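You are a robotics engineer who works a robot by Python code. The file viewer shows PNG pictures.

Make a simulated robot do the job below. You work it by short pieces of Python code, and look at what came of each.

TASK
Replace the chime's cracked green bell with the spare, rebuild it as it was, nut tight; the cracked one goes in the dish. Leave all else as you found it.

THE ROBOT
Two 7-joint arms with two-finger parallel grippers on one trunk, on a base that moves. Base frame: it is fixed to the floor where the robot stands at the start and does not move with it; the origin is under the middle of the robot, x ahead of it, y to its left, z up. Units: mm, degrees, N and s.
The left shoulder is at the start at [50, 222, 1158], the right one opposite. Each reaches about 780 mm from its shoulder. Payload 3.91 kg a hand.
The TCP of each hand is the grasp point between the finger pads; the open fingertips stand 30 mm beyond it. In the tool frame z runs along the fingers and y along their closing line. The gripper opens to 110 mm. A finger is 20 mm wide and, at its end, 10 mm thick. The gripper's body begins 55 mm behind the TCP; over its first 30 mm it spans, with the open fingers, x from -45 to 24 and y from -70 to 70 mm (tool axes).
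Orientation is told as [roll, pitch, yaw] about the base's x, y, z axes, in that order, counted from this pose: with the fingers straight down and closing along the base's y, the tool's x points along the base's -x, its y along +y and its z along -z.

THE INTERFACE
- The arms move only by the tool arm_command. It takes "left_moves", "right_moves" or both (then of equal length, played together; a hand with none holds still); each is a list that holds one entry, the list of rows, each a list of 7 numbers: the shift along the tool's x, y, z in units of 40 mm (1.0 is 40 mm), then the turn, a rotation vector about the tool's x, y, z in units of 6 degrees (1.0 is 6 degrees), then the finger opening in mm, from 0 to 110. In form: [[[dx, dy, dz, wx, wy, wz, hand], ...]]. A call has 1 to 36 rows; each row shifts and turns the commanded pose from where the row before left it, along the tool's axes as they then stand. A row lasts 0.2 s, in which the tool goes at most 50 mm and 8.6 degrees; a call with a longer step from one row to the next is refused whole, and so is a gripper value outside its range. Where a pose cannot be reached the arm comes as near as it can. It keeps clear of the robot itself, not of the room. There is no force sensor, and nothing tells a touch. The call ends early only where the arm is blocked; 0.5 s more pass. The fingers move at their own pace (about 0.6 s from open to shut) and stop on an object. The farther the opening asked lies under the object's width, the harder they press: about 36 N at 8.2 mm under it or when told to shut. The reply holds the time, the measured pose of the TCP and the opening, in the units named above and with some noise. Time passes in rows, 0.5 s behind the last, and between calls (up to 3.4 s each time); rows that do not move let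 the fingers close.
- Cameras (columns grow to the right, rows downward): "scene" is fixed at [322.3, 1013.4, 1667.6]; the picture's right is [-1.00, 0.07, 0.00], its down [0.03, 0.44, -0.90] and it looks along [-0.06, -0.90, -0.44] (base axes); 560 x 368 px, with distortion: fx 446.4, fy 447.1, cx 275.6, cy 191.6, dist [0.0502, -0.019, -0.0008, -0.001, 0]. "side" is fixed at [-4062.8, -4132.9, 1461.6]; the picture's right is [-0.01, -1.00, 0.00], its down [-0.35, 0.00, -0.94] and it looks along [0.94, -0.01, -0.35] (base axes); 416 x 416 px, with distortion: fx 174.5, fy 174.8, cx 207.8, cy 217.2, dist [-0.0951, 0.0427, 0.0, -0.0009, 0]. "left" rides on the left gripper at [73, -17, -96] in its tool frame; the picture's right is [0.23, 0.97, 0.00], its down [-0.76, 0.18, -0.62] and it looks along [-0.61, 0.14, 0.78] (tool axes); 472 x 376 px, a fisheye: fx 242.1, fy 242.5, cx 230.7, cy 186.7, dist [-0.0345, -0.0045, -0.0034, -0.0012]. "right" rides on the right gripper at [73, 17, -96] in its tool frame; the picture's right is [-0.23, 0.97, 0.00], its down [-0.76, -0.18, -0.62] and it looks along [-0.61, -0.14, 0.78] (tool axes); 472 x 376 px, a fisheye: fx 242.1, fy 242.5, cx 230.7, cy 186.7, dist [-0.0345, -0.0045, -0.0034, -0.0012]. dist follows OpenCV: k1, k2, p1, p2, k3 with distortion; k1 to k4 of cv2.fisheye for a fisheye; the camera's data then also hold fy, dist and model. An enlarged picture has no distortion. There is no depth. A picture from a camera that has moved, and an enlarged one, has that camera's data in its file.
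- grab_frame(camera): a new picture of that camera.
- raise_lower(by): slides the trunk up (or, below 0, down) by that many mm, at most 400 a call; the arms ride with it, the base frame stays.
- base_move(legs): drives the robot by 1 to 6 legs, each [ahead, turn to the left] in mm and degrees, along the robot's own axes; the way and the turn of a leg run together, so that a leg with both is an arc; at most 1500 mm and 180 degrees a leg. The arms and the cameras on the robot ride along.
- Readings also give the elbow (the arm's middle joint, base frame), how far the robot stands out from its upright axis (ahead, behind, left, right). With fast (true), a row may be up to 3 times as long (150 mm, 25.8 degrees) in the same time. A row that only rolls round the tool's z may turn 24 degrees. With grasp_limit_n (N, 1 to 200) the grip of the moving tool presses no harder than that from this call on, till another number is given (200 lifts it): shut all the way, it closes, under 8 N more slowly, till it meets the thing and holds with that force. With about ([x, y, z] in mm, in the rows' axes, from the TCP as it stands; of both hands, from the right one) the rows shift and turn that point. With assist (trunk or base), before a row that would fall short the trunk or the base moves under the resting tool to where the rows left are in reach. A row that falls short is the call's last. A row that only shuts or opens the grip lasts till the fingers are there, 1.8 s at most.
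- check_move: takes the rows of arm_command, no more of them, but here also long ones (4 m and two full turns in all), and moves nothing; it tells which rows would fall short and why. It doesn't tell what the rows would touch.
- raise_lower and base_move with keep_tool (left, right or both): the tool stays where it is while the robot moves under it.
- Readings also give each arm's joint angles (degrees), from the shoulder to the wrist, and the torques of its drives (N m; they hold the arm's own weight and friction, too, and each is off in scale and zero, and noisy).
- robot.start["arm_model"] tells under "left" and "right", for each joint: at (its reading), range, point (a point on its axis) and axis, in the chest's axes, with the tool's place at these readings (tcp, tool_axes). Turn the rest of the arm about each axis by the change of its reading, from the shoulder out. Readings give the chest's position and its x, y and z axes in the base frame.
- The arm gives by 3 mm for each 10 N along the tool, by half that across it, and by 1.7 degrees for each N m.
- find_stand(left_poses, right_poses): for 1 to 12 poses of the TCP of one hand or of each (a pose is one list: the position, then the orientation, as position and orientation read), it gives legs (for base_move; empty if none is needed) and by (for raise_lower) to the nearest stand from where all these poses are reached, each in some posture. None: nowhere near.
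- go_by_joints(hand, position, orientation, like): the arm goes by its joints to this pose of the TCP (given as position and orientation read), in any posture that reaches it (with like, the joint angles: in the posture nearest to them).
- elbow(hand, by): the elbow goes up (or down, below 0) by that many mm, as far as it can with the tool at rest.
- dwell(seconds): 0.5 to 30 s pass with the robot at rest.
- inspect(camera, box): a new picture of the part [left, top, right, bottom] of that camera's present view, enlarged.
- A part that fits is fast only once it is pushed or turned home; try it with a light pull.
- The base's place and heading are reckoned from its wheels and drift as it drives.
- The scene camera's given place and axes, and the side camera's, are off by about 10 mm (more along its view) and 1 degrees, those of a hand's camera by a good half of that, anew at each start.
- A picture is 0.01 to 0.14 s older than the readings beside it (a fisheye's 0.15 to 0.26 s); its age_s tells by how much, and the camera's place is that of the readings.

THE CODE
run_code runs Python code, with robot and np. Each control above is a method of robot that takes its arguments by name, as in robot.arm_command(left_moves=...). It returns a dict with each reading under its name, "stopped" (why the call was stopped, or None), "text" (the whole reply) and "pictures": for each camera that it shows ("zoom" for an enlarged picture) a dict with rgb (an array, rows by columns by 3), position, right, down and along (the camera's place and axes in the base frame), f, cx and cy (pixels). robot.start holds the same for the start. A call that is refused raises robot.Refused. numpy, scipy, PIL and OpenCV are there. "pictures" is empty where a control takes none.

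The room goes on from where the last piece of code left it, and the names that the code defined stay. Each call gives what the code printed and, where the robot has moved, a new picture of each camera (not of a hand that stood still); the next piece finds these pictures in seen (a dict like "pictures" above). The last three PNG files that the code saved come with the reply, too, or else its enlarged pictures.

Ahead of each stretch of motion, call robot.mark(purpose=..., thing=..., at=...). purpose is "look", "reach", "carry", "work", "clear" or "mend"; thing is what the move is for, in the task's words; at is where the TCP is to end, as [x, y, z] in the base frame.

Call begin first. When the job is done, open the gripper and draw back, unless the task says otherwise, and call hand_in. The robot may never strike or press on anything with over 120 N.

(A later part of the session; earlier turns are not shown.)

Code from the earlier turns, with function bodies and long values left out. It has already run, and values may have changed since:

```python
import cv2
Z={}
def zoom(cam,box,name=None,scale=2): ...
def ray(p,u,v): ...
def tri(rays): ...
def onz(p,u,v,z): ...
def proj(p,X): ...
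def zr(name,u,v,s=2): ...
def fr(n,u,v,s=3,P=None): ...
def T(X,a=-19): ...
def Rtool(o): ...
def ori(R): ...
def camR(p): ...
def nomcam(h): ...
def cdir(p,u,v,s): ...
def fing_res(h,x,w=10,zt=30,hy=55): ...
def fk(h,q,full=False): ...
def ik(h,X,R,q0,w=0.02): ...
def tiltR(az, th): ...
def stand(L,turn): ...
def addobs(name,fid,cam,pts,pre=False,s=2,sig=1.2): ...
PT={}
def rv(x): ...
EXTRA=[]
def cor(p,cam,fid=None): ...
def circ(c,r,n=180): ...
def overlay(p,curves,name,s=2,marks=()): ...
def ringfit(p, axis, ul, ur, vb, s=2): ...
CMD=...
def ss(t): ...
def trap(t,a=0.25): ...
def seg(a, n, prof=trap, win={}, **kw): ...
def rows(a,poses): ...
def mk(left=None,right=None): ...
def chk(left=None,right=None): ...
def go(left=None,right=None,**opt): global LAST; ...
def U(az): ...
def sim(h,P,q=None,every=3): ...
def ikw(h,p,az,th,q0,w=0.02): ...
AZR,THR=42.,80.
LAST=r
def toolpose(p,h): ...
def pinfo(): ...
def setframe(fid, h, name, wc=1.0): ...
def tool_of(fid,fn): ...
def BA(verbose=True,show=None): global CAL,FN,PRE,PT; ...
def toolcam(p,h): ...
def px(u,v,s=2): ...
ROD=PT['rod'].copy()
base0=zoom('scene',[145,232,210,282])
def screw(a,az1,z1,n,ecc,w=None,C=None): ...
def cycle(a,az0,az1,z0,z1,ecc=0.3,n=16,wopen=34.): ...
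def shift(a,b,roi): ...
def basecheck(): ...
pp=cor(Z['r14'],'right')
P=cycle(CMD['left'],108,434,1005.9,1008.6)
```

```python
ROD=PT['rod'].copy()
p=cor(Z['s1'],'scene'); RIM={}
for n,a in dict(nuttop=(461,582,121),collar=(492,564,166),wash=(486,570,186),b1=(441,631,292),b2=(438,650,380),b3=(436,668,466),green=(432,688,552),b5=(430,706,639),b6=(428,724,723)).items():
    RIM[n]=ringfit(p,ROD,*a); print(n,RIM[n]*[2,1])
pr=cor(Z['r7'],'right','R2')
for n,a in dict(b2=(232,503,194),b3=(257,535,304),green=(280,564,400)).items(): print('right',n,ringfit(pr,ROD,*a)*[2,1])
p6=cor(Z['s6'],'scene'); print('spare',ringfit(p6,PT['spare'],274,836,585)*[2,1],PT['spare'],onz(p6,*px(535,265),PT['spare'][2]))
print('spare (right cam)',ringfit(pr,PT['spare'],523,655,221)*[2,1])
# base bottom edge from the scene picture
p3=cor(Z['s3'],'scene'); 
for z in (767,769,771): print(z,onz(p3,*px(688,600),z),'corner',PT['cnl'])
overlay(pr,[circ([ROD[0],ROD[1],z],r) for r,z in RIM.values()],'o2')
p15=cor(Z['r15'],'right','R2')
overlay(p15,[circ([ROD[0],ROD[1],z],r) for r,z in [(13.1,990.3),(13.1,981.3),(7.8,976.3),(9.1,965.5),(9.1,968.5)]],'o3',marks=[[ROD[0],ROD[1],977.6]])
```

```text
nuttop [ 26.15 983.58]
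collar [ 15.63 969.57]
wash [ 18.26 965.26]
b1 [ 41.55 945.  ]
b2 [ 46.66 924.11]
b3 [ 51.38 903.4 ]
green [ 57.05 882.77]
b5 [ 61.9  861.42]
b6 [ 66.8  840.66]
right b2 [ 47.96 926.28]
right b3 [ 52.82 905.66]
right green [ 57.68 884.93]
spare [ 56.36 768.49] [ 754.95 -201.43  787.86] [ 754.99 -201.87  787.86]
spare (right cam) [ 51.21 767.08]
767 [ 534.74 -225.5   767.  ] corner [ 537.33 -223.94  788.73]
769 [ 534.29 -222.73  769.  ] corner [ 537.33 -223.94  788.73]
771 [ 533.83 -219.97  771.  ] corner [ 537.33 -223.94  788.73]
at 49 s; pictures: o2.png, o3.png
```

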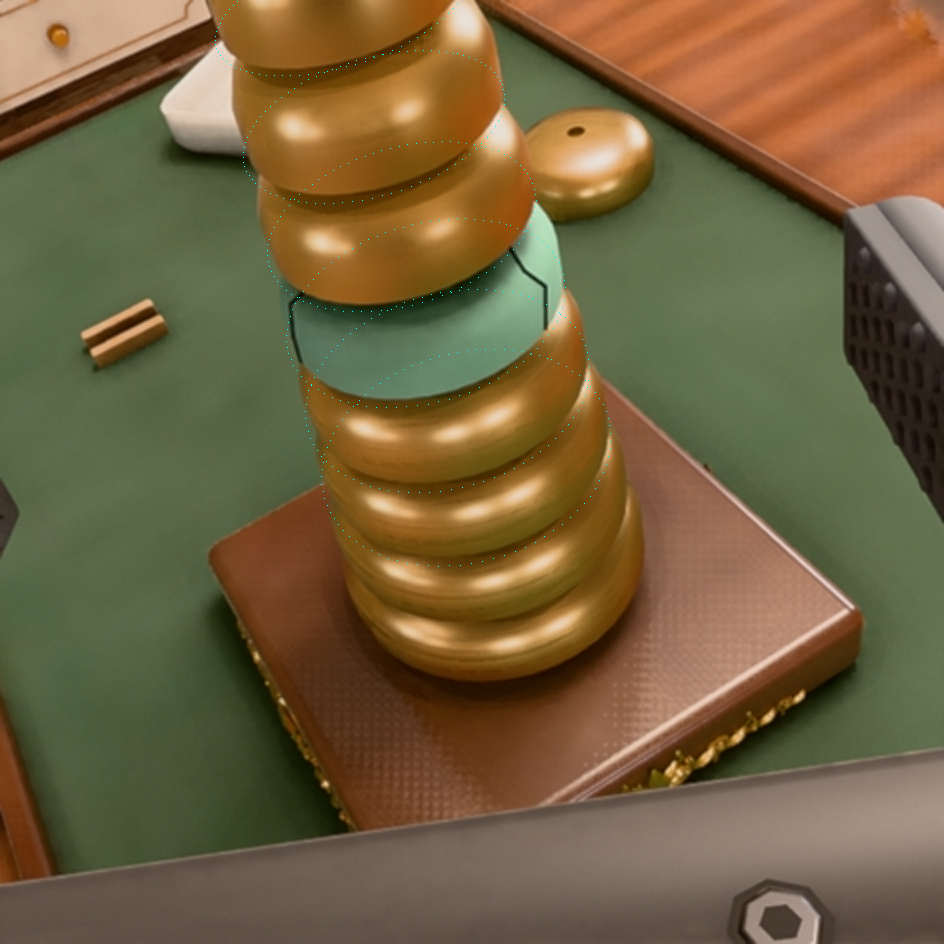

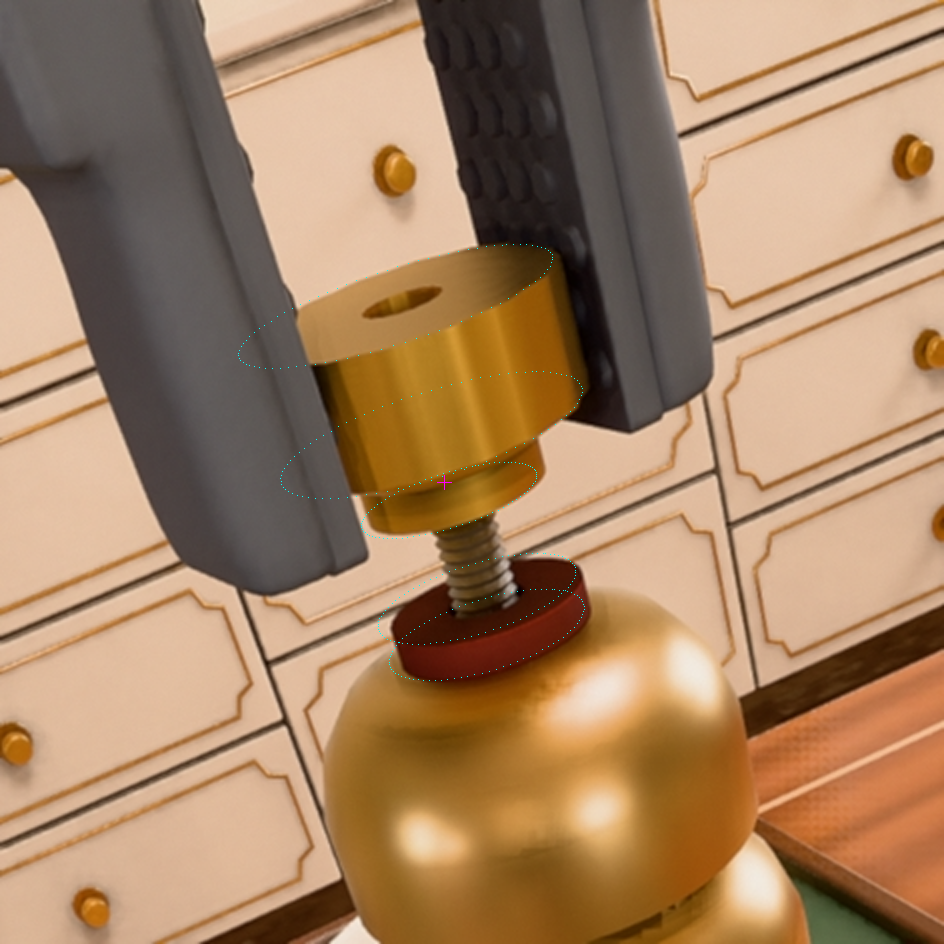

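```python
NUTMAT=np.array([625.,-160.,799.3])
PL=seg(CMD['left'],4,p=CMD['left']['p']+[0,0,24],prof=lambda t:np.clip(t,0,1)**1.5)
PL+=seg(PL[-1],16,p=NUTMAT+[0,0,8],az=340,win=dict(xy=(0,.55),z=(.2,1),az=(0,.95)))
PL+=seg(PL[-1],2,p=NUTMAT)
B3=np.array([ROD[0]+0.2,ROD[1]-0.2,904.3+8.2+2.4])-13.8*U(AZR)
PR=[dict(CMD['right'])]*7+seg(CMD['right'],13,p=B3,w=68,win=dict(z=(0,.6),w=(0,.7)))
chk(PL,PR)
robot.mark(purpose='carry',thing='nut',at=NUTMAT.tolist())
go(PL,PR)
pinfo()
zoom('left',[170,100,290,220],'l16')
zoom('right',[150,60,320,230],'r16')
zoom('scene',[135,255,175,295],'s16')
```

```text
left_moves 22 max step 32.038186843697424 8.245614035087739
right_moves 22 max step 9.918839184711585 0.0
every row is in reach
t 53.6 stopped None chest [148.2, -40.1, 1157.7]
left cmd [ 625.  -160.   799.3] 340.0 0.0 err [ 0.2  0.6 -0.3] [0.13 0.06 0.2 ] w 24.0 
   q [86.8, 25.4, -118.4, 83.1, -89.3, 60.2, 68.3] tq [14.99, -0.36, 4.83, -0.78, -0.05, -0.09, 0.08] elb [598.9, 90.3, 1132.1]
right cmd [ 560.62 -312.49  914.9 ] 42.0 80.0 err [-0.32  1.09 -1.4 ] [-0.04 -0.03 -0.1 ] w 67.7 
   q [35.5, 36.1, -51.7, 91.1, -59.4, 32.9, -74.6] tq [9.79, 1.87, 5.25, 4.15, 0.42, -0.18, -0.15] elb [135.5, -471.5, 961.6]
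left cam-tool minus cmd [-0.89  0.33  0.13] [0.1  0.08 0.26]
right cam-tool minus cmd [ 0.11  1.1  -0.7 ] [-0.06 -0.04 -0.01]
l16 3.65 times; it has an f, cx and cy of its own (472, 472, 3) 884.1 238.8 343.3
r16 2.35 times; it has an f, cx and cy of its own (472, 472, 3) 569.3 222.5 358.2
s16 9.27 times; it has an f, cx and cy of its own (369, 560, 3) 4138.7 1391.4 -583.8
at 54 s; pictures: scene, right, left, side, l16.png, r16.png, s16.png
```

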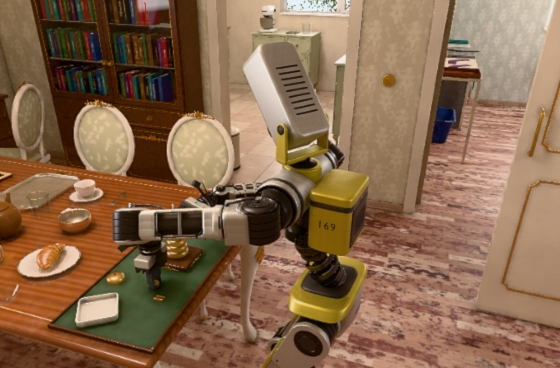

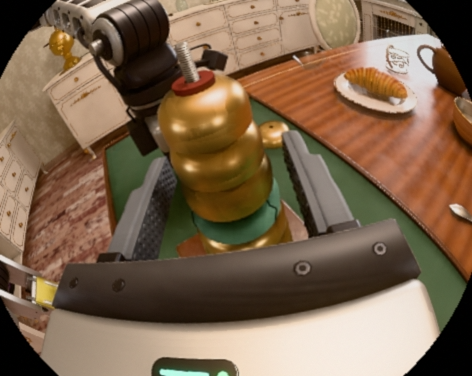

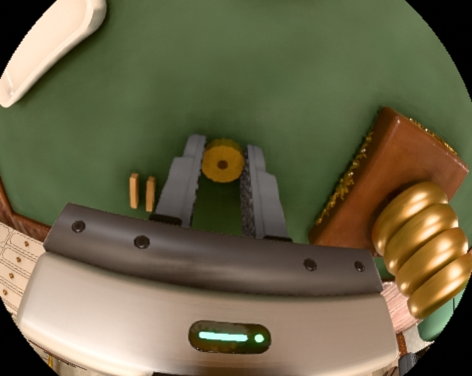

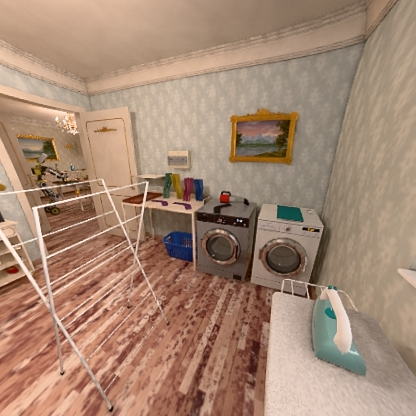

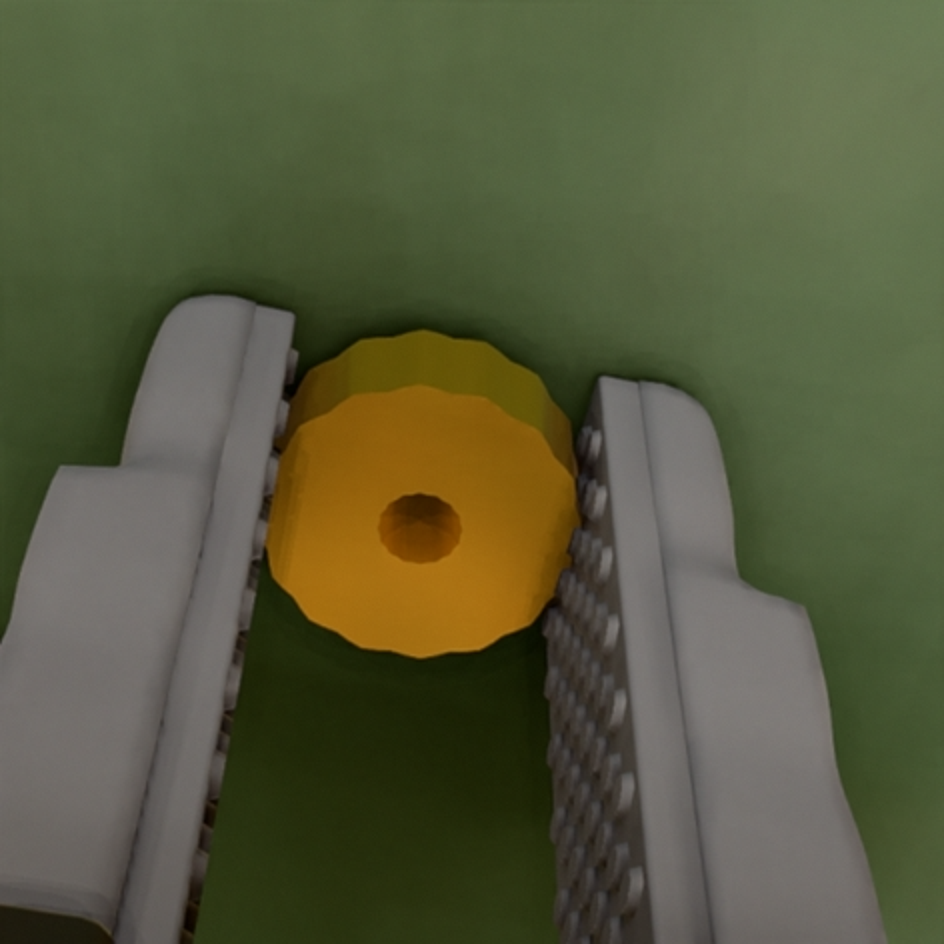

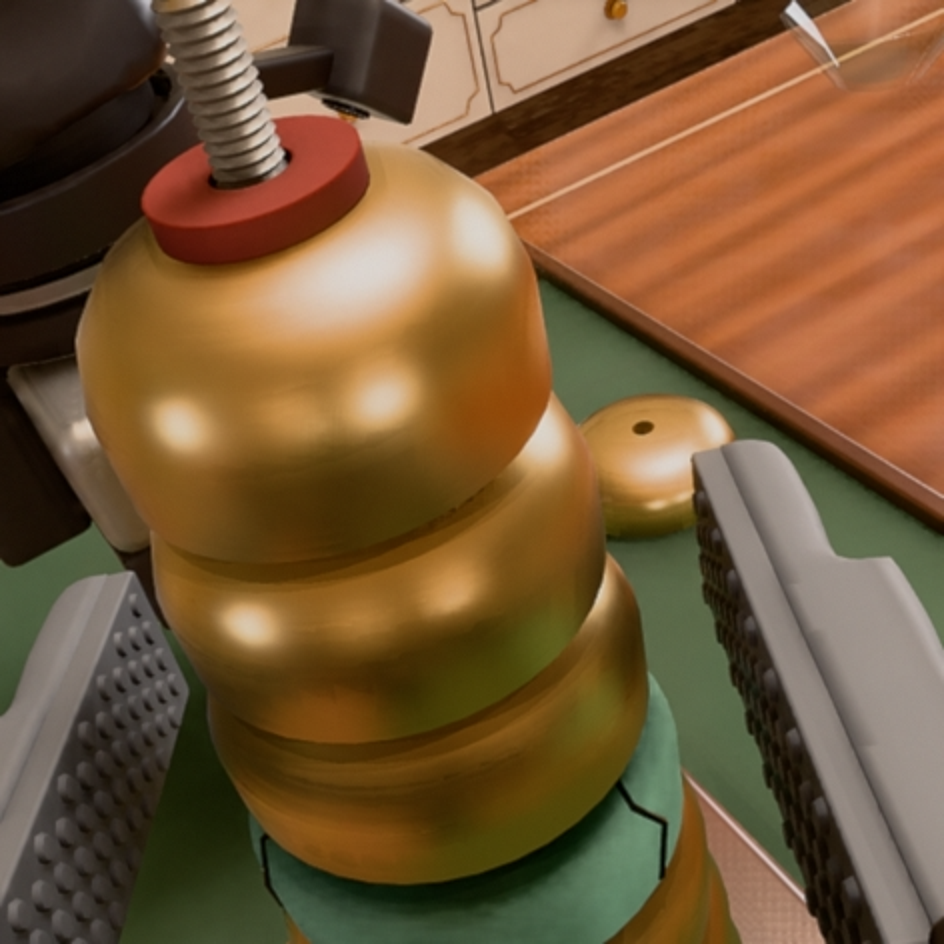

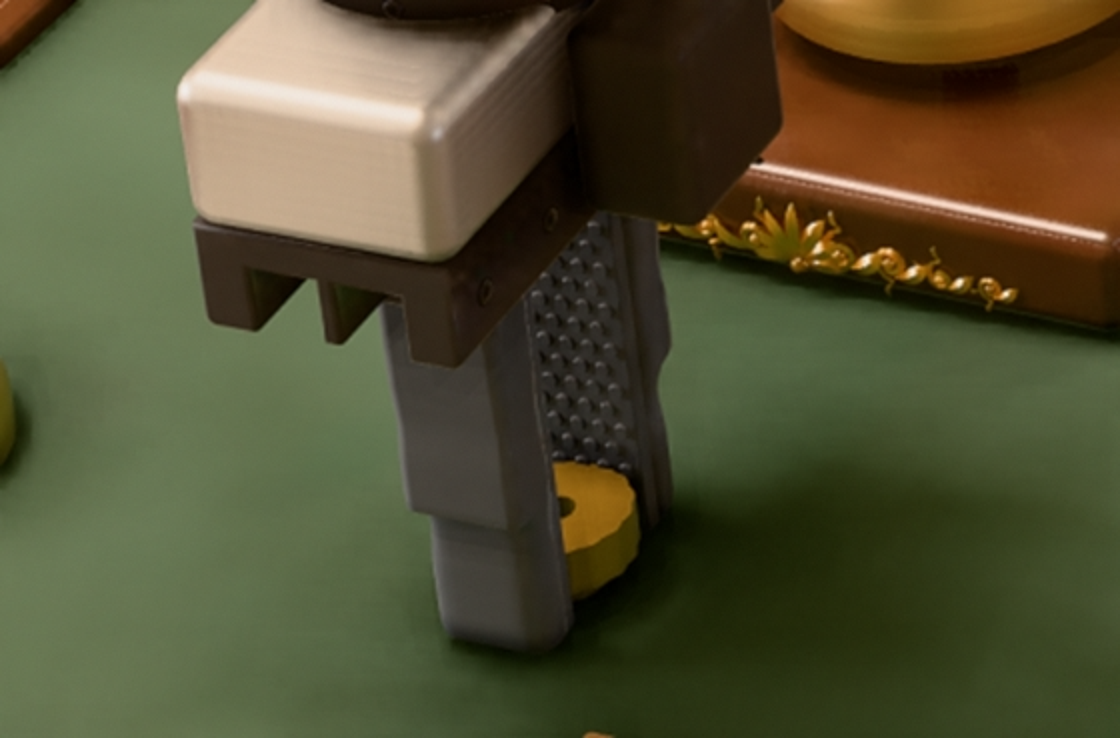

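```python
zoom('right',[150,25,240,115],'r17')
zoom('left',[115,160,175,220],'l17')
zoom('left',[300,90,472,270],'l18')
```

```text
r17 3.55 times; it has an f, cx and cy of its own (472, 472, 3) 860.5 399.7 735.0
l17 6.67 times; it has an f, cx and cy of its own (472, 472, 3) 1614.6 850.8 211.7
l18 0.45 times; it has an f, cx and cy of its own (472, 472, 3) 110.1 235.8 235.8
at 54 s; pictures: r17.png, l17.png, l18.png
```

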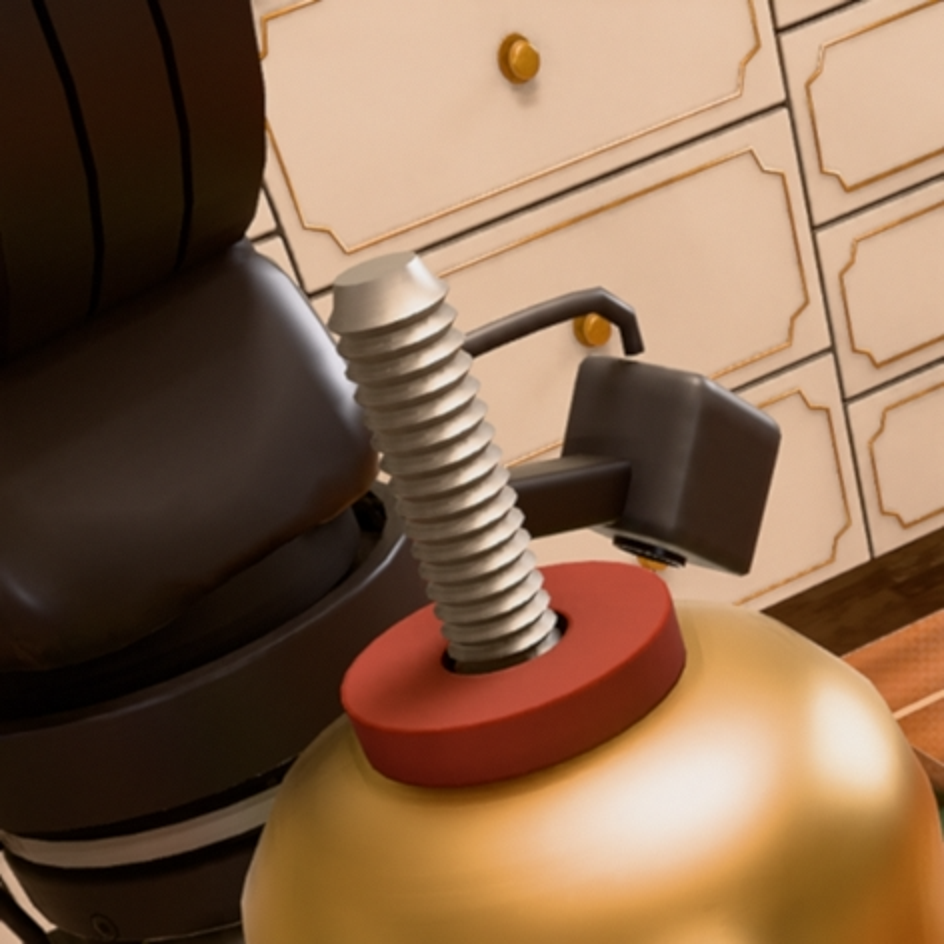

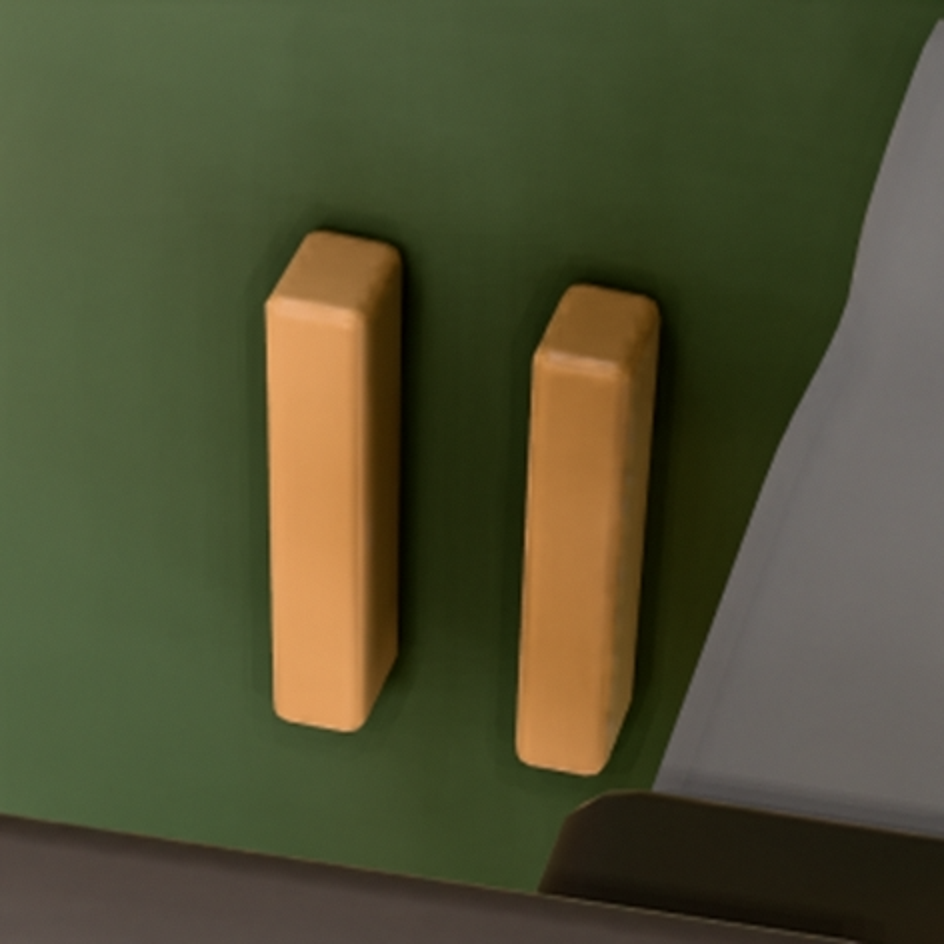

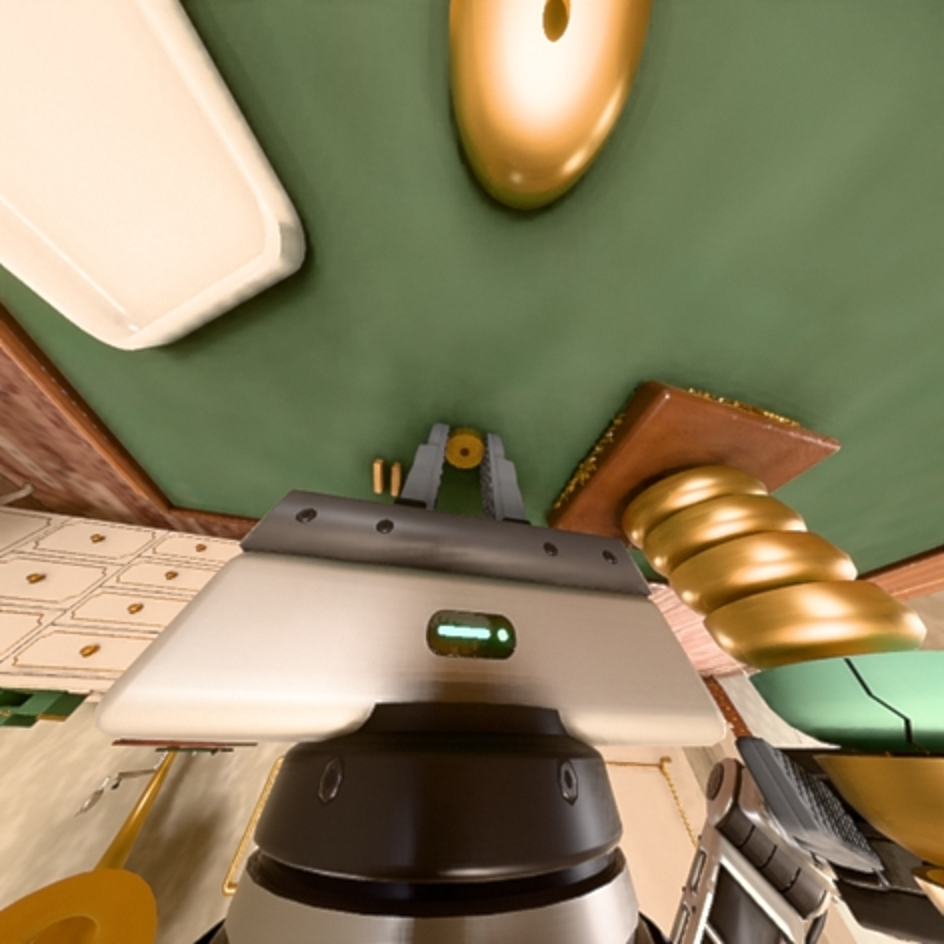

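```python
try:
    zoom('left',[410,290,450,345],'l19')
    zoom('left',[365,95,430,160],'l20')
except Exception as e: print(e)
setframe('L4','left','l17'); setframe('R3','right','r17')
addobs('l17','L4','left',dict(b2f=(313,303),b2n=(316,727),b1f=(581,360),b1n=(559,771)),sig=6)
addobs('l18','L4','left',dict(spare=(556,17)),sig=2)
addobs('r17','R3','right',dict(tip=(375,270)),sig=2)
addobs('r16','R3','right',dict(spare=(643,428)),sig=1.5)
addobs('l9','L3','left',dict(tip=(418,533)),sig=2)
addobs('l8','L2','left',dict(tip=(470,518)),sig=3)
addobs('r6','R2','right',dict(tip=(428,422)),sig=1.5)
EXTRA.append(lambda P:(P['tip']-P['rod'])[:2]/0.1)
BA(show=['rod','tip','spare','b1f','b1n','cnl'])
pl=cor(Z['l17'],'left','L4')
# bar end: top and bottom edge centres
for top,bot in (((313,303),(358,236)),((581,360),(614,290))):
    X=onz(pl,*px(*top),PT['b1f'][2]); o,d=ray(pl,*px(*bot)); s=((X-o)[:2]@d[:2])/(d[:2]@d[:2]); print('bar bottom',o+s*d,X)
```

```text
l19 1.27 times; it has an f, cx and cy of its own (472, 472, 3) 306.8 -186.1 -186.1
l20 3.17 times; it has an f, cx and cy of its own (472, 472, 3) 768.0 -485.6 503.9
R2 fb 1.19; R2 fc 1.04; 
cost 31.28069431508944 pre [-0.58  0.61 -0.89] g [ 9.57 29.7  55.44]
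scene [-9.85  4.19 -1.82  0.2   0.19 -0.35] +- [7.02 7.95 4.99 0.3  0.27 0.16]
left [ 5.45  1.28 -7.32  0.02 -0.44  0.17] +- [0.34 0.35 0.64 0.1  0.12 0.08]
right [ 2.1  -2.84  2.21 -0.07  0.4   0.1 ] +- [0.24 0.37 0.63 0.09 0.08 0.08]
rod [ 570.65 -303.08  983.48] +- [0.39 0.39 0.45]
tip [ 570.66 -303.1   984.5 ] +- [0.39 0.4  0.44]
spare [ 754.92 -201.31  787.58] +- [0.85 0.6  0.88]
b1f [ 611.76 -105.8   774.34] +- [0.56 0.61 0.76]
b1n [584.45 -95.09 774.39] +- [0.57 0.62 0.77]
cnl [ 537.28 -223.87  788.35] +- [0.67 0.62 0.93]
L2 tool-cmd [-0.03 -1.16 -0.03] [ 0.08  0.   -0.01]
R2 tool-cmd [ 0.49 -0.18  0.59] [-0.07  0.01  0.09]
L3 tool-cmd [-0.38  1.22 -0.11] [ 0.01  0.02 -0.01]
L4 tool-cmd [-0.18  0.48  0.24] [ 0.01 -0.    0.01]
R3 tool-cmd [ 0.15  0.41 -0.64] [-0.01 -0.01 -0.03]
bar bottom [615.61 -93.97 768.41] [615.79 -93.78 774.34]
bar bottom [ 610.78 -105.79  768.39] [ 610.81 -105.75  774.34]
at 54 s; pictures: l19.png, l20.png
```

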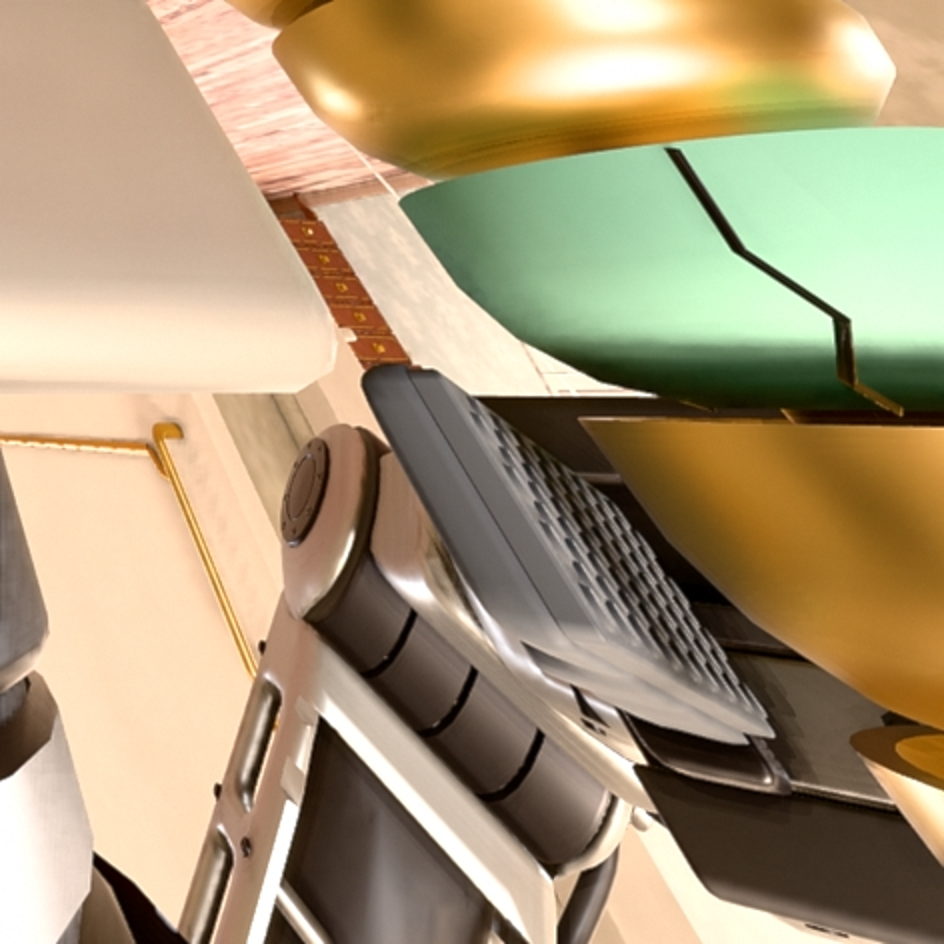

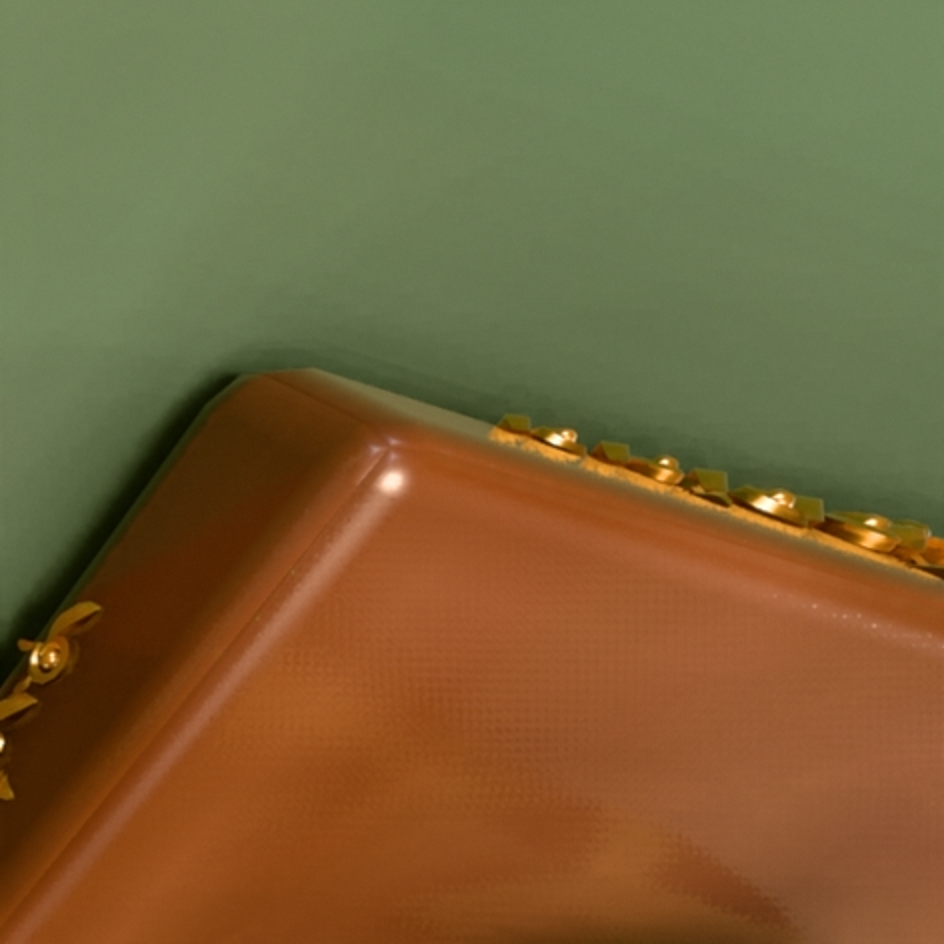

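```python
robot.mark(purpose='carry',thing='bells above the cracked green bell',at=(CMD['right']['p']+[0,0,14]).round(1).tolist())
a=dict(CMD['right'],w=0.)
PR=[dict(CMD['right'],w=58.),a,a,a]+seg(a,5,p=a['p']+[0,0,14])
l=dict(CMD['left'],p=CMD['left']['p']+[0,0,-0.7])
PL=[l,l,dict(l,w=32.),dict(l,w=38.)]
go(PL,PR,grasp_limit_n=30)
GR=dict(a)
pinfo(); basecheck()
zoom('left',[410,290,450,345],'l21')
zoom('right',[150,60,320,230],'r21')
zoom('left',[170,100,290,220],'l22')
```

```text
t 56.8 stopped None chest [148.3, -40.0, 1157.6]
left cmd [ 625.  -160.   798.6] 340.0 0.0 err [ 0.3  0.7 -1.5] [ 0.06 -0.13 -0.3 ] w 38.3 
   q [86.6, 25.4, -118.4, 83.0, -89.5, 60.1, 67.8] tq [14.15, -1.01, 4.02, -0.27, 0.17, -0.09, 0.11] elb [599.8, 91.2, 1127.8]
right cmd [ 560.62 -312.49  928.9 ] 42.0 80.0 err [-0.52 -0.91 -0.6 ] [-0.13  0.02  0.11] w 49.9 
   q [37.4, 37.2, -52.4, 92.8, -60.2, 32.4, -71.6] tq [11.72, 2.24, 7.15, 3.83, 0.57, -0.8, -0.09] elb [137.1, -477.0, 968.4]
left cam-tool minus cmd [-0.86  0.97  0.18] [-0.01 -0.01 -0.23]
right cam-tool minus cmd [ 1.46  0.8  -0.71] [-0.03  0.01  0.05]
base px shift (0.45 mm/px) (array([ 1.22, -0.85], dtype=float32), 0.309) (array([ 0.18, -0.18], dtype=float32), 0.983)
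l21 1.27 times; it has an f, cx and cy of its own (472, 472, 3) 306.8 -186.1 -186.1
r21 2.35 times; it has an f, cx and cy of its own (472, 472, 3) 569.3 222.5 358.2
l22 3.65 times; it has an f, cx and cy of its own (472, 472, 3) 884.1 238.8 343.3
at 57 s; pictures: scene, right, left, side, l21.png, r21.png, l22.png
```

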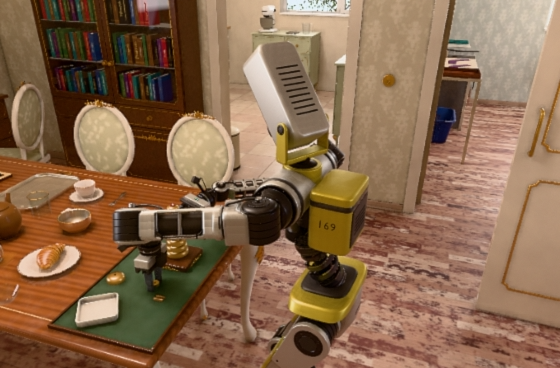

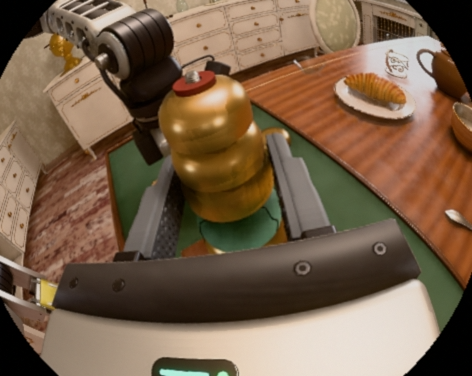

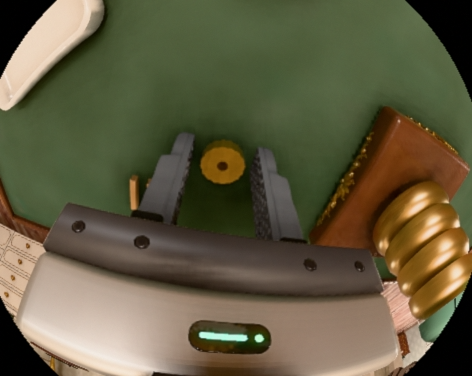

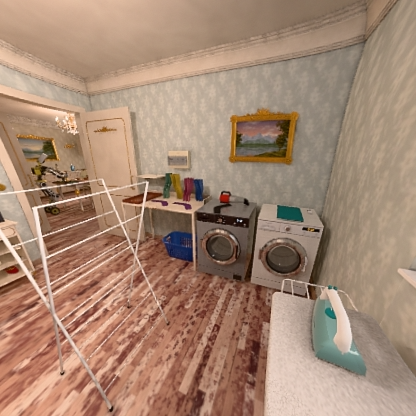

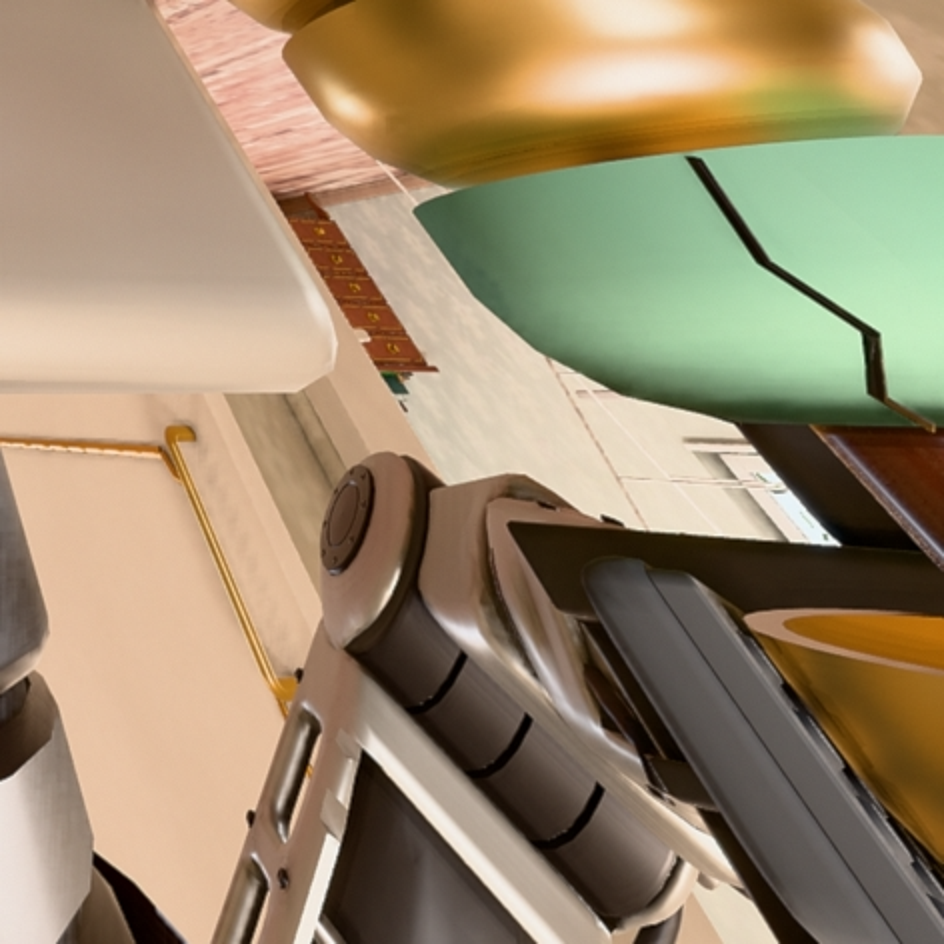

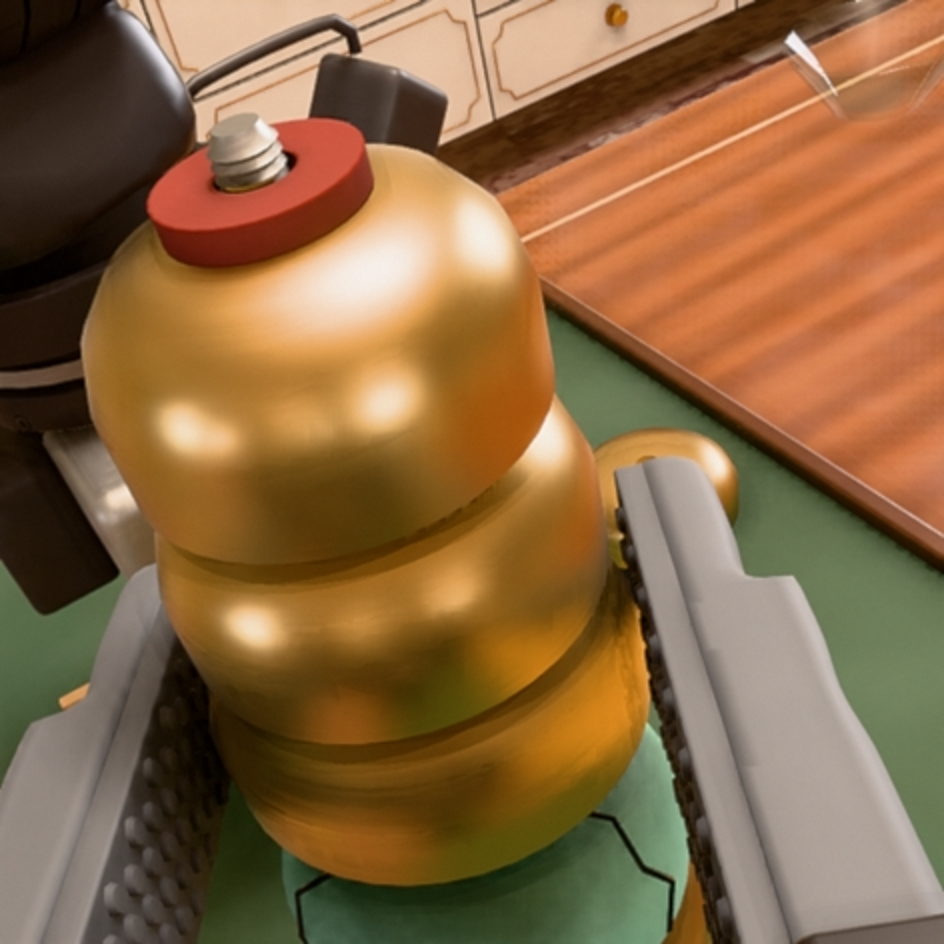

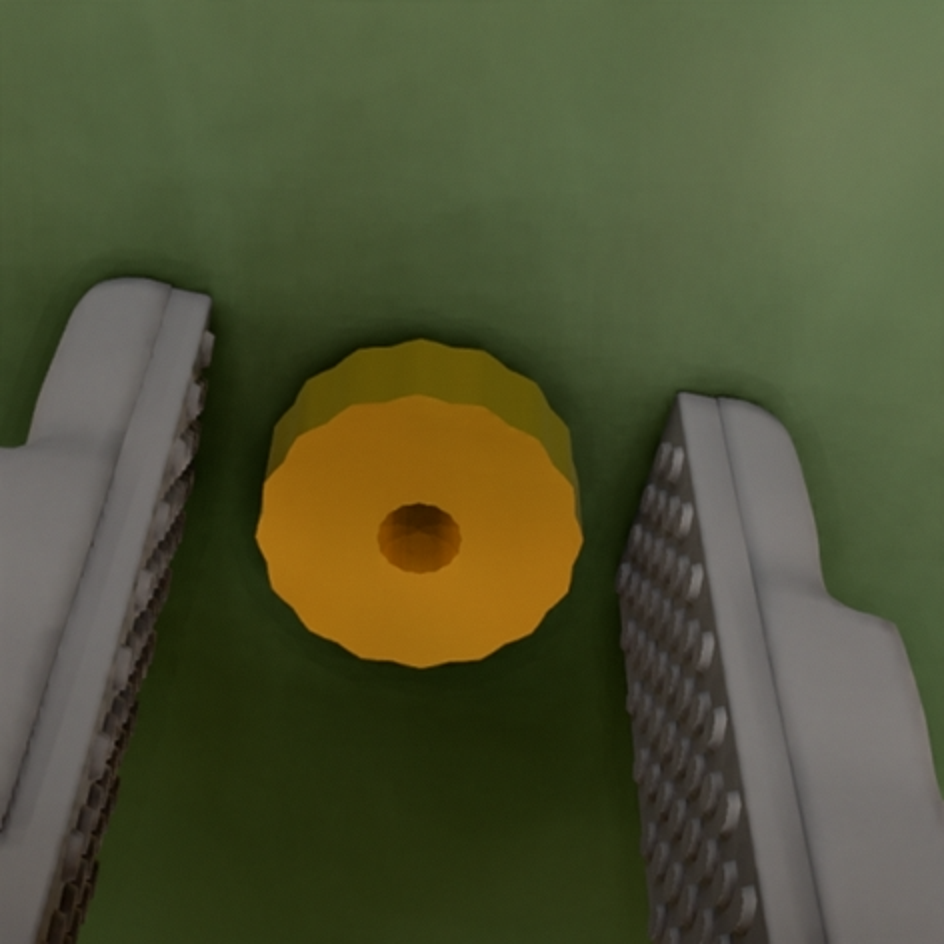

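```python
ROD=PT['tip'].copy()
pf=cor(robot.grab_frame(camera='left')['pictures']['left'],'left')
print(proj(pf,[[ROD[0],ROD[1],z] for z in (890,903,910,918)]))
for i,b in enumerate([[425,320,455,360],[440,335,470,374]]):
    try:
        p=cor(zoom('left',b,'l23%d'%i),'left')
        overlay(p,[circ([ROD[0],ROD[1],z],3) for z in (905,909,913)],'l23%d'%i)
    except Exception as e: print(e)
```

```text
[[454.32 312.55]
 [457.82 327.28]
 [459.22 335.07]
 [460.35 343.75]]
l230 1.59 times; it has an f, cx and cy of its own (472, 472, 3) 385.2 -354.4 -354.4
the op, or a key or number that it needs
at 57 s; pictures: l230.png
```

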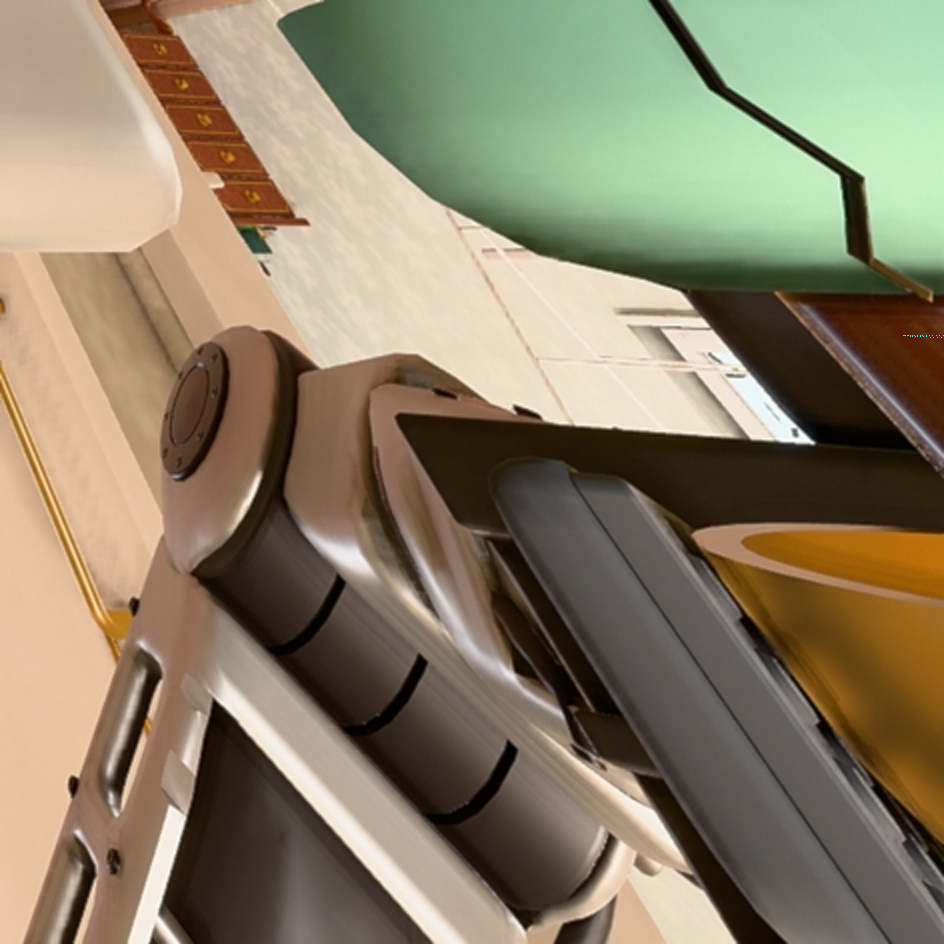

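```python
TH=36.; AZL=305.
def graspTCP(c,zb,az,th=TH,ahead=0.):
    # TCP so that the pads' lowest corner lies over c (ahead mm beyond it) at height zb
    R=tiltR(az,th); return np.array([c[0],c[1],zb])+ahead*U(az)-R@np.array([-9.6,0,29.8])
SPG=graspTCP(ROD,906.0,AZL,ahead=1.0); print(SPG)
HOV=SPG-85*U(AZL)+[0,0,12]
PL=seg(CMD['left'],18,p=HOV,az=AZL,th=TH,w=36,win=dict(z=(0,.7),xy=(.25,1),az=(.2,1),th=(.25,1)))
PR=seg(CMD['right'],16,p=GR['p']+[0,0,88])
chk(PL,PR); sim('left',PL,every=6)
robot.mark(purpose='carry',thing='bells above the cracked green bell',at=PR[-1]['p'].round(1).tolist())
go(PL,PR)
pinfo(); basecheck()
zoom('right',[150,60,320,230],'r24')
```

```text
[ 565.64 -295.94  935.75]
left_moves 18 max step 20.149870187863993 4.81050985819374
right_moves 18 max step 6.1666666666667425 0.0
every row is in reach
5 [  95.   28. -116.   91.  -87.   66.   68.] 0.0 elb [ 600.  104. 1172.] wr [ 618. -161. 1058.]
11 [ 106.   28. -114.  114. -105.   64.   79.] 0.0 elb [ 593.  105. 1223.] wr [ 513. -154. 1125.]
17 [ 103.   25. -115.  124. -130.   61.   89.] 0.0 elb [ 594.   92. 1211.] wr [ 453. -135. 1101.]
t 60.7 stopped None chest [148.4, -40.2, 1157.8]
left cmd [ 516.89 -226.31  947.75] 305.0 36.0 err [ 1.11  1.21 -1.05] [ 0.12  0.18 -0.26] w 37.0 
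   q [104.6, 24.9, -116.7, 124.3, -130.0, 59.6, 89.9] tq [12.52, -0.35, 4.9, -0.8, -0.45, 0.04, 0.14] elb [593.8, 90.7, 1219.6]
right cmd [ 560.62 -312.49 1002.9 ] 42.0 80.0 err [ 1.38 -0.31  0.7 ] [-0.05 -0.05 -0.19] w 49.9 
   q [47.8, 42.4, -56.4, 100.8, -64.1, 29.7, -55.7] tq [11.25, 1.92, 6.84, 3.48, 0.45, -0.71, -0.17] elb [142.6, -507.5, 1009.9]
left cam-tool minus cmd [-1.16  2.03 -0.62] [ 0.18  0.11 -0.1 ]
right cam-tool minus cmd [ 1.42 -0.17  1.08] [ 0.   -0.04 -0.1 ]
base px shift (0.45 mm/px) (array([ 0.16, -0.06], dtype=float32), 0.998) (array([ 0.15, -0.12], dtype=float32), 0.987)
r24 2.35 times; it has an f, cx and cy of its own (472, 472, 3) 569.3 222.5 358.2
at 61 s; pictures: scene, right, left, side, r24.png
```

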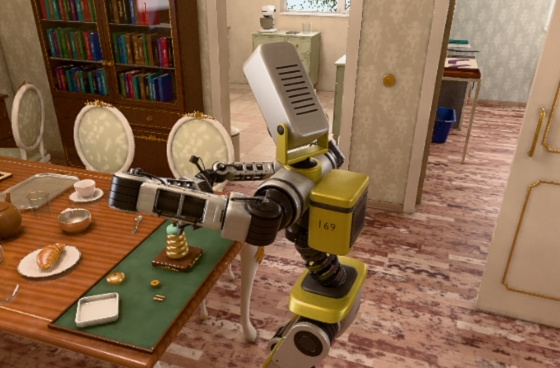

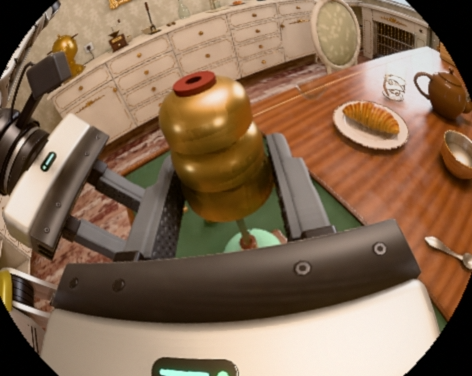

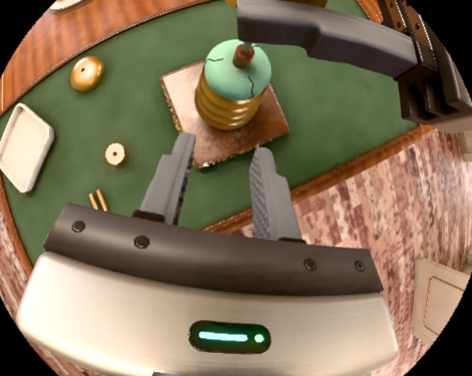

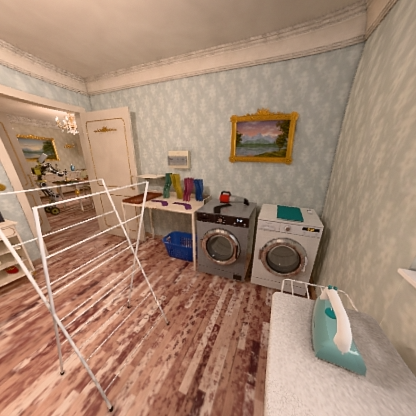

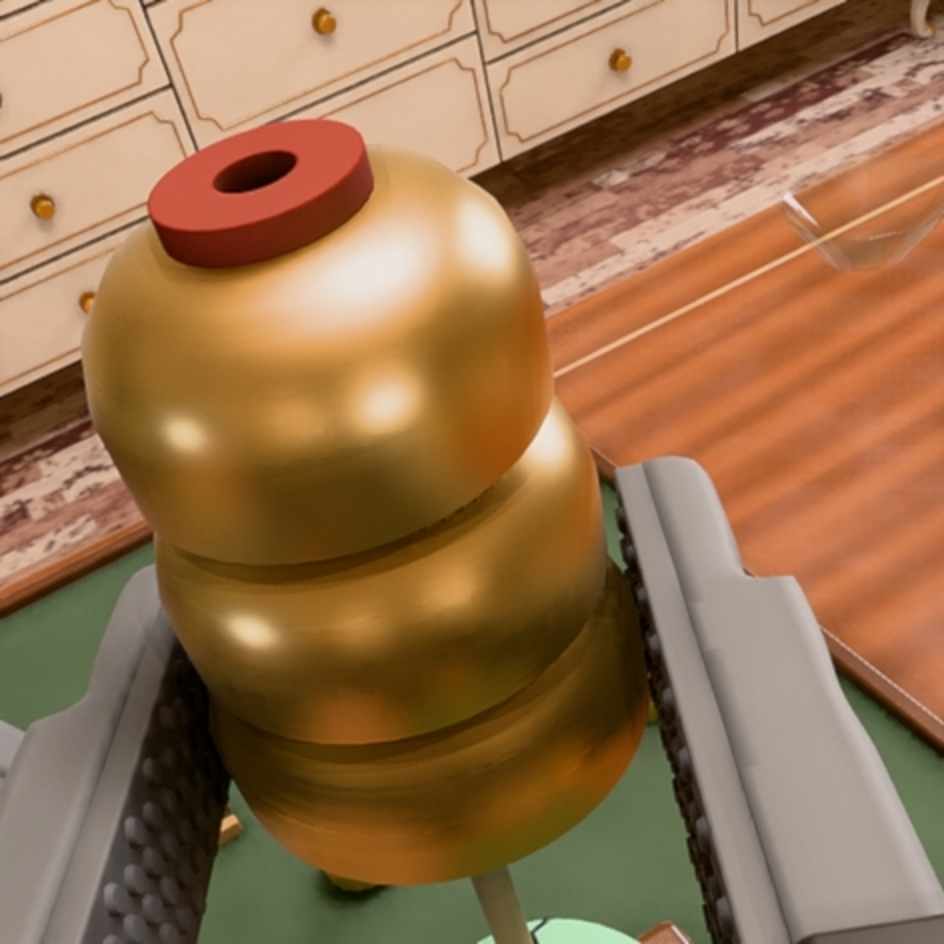

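```python
UPR=dict(CMD['right']); UPRread=LAST['right_position']
zoom('left',[195,15,295,115],'l25')
zoom('right',[215,200,285,262],'r25')
zoom('left',[0,45,135,215],'l26')
```

```text
l25 3.20 times; it has an f, cx and cy of its own (472, 472, 3) 774.4 174.6 708.7
r25 6.40 times; it has an f, cx and cy of its own (472, 472, 3) 1548.8 103.8 -60.9
l26 0.83 times; it has an f, cx and cy of its own (472, 472, 3) 202.1 433.2 433.2
at 61 s; pictures: l25.png, r25.png, l26.png
```

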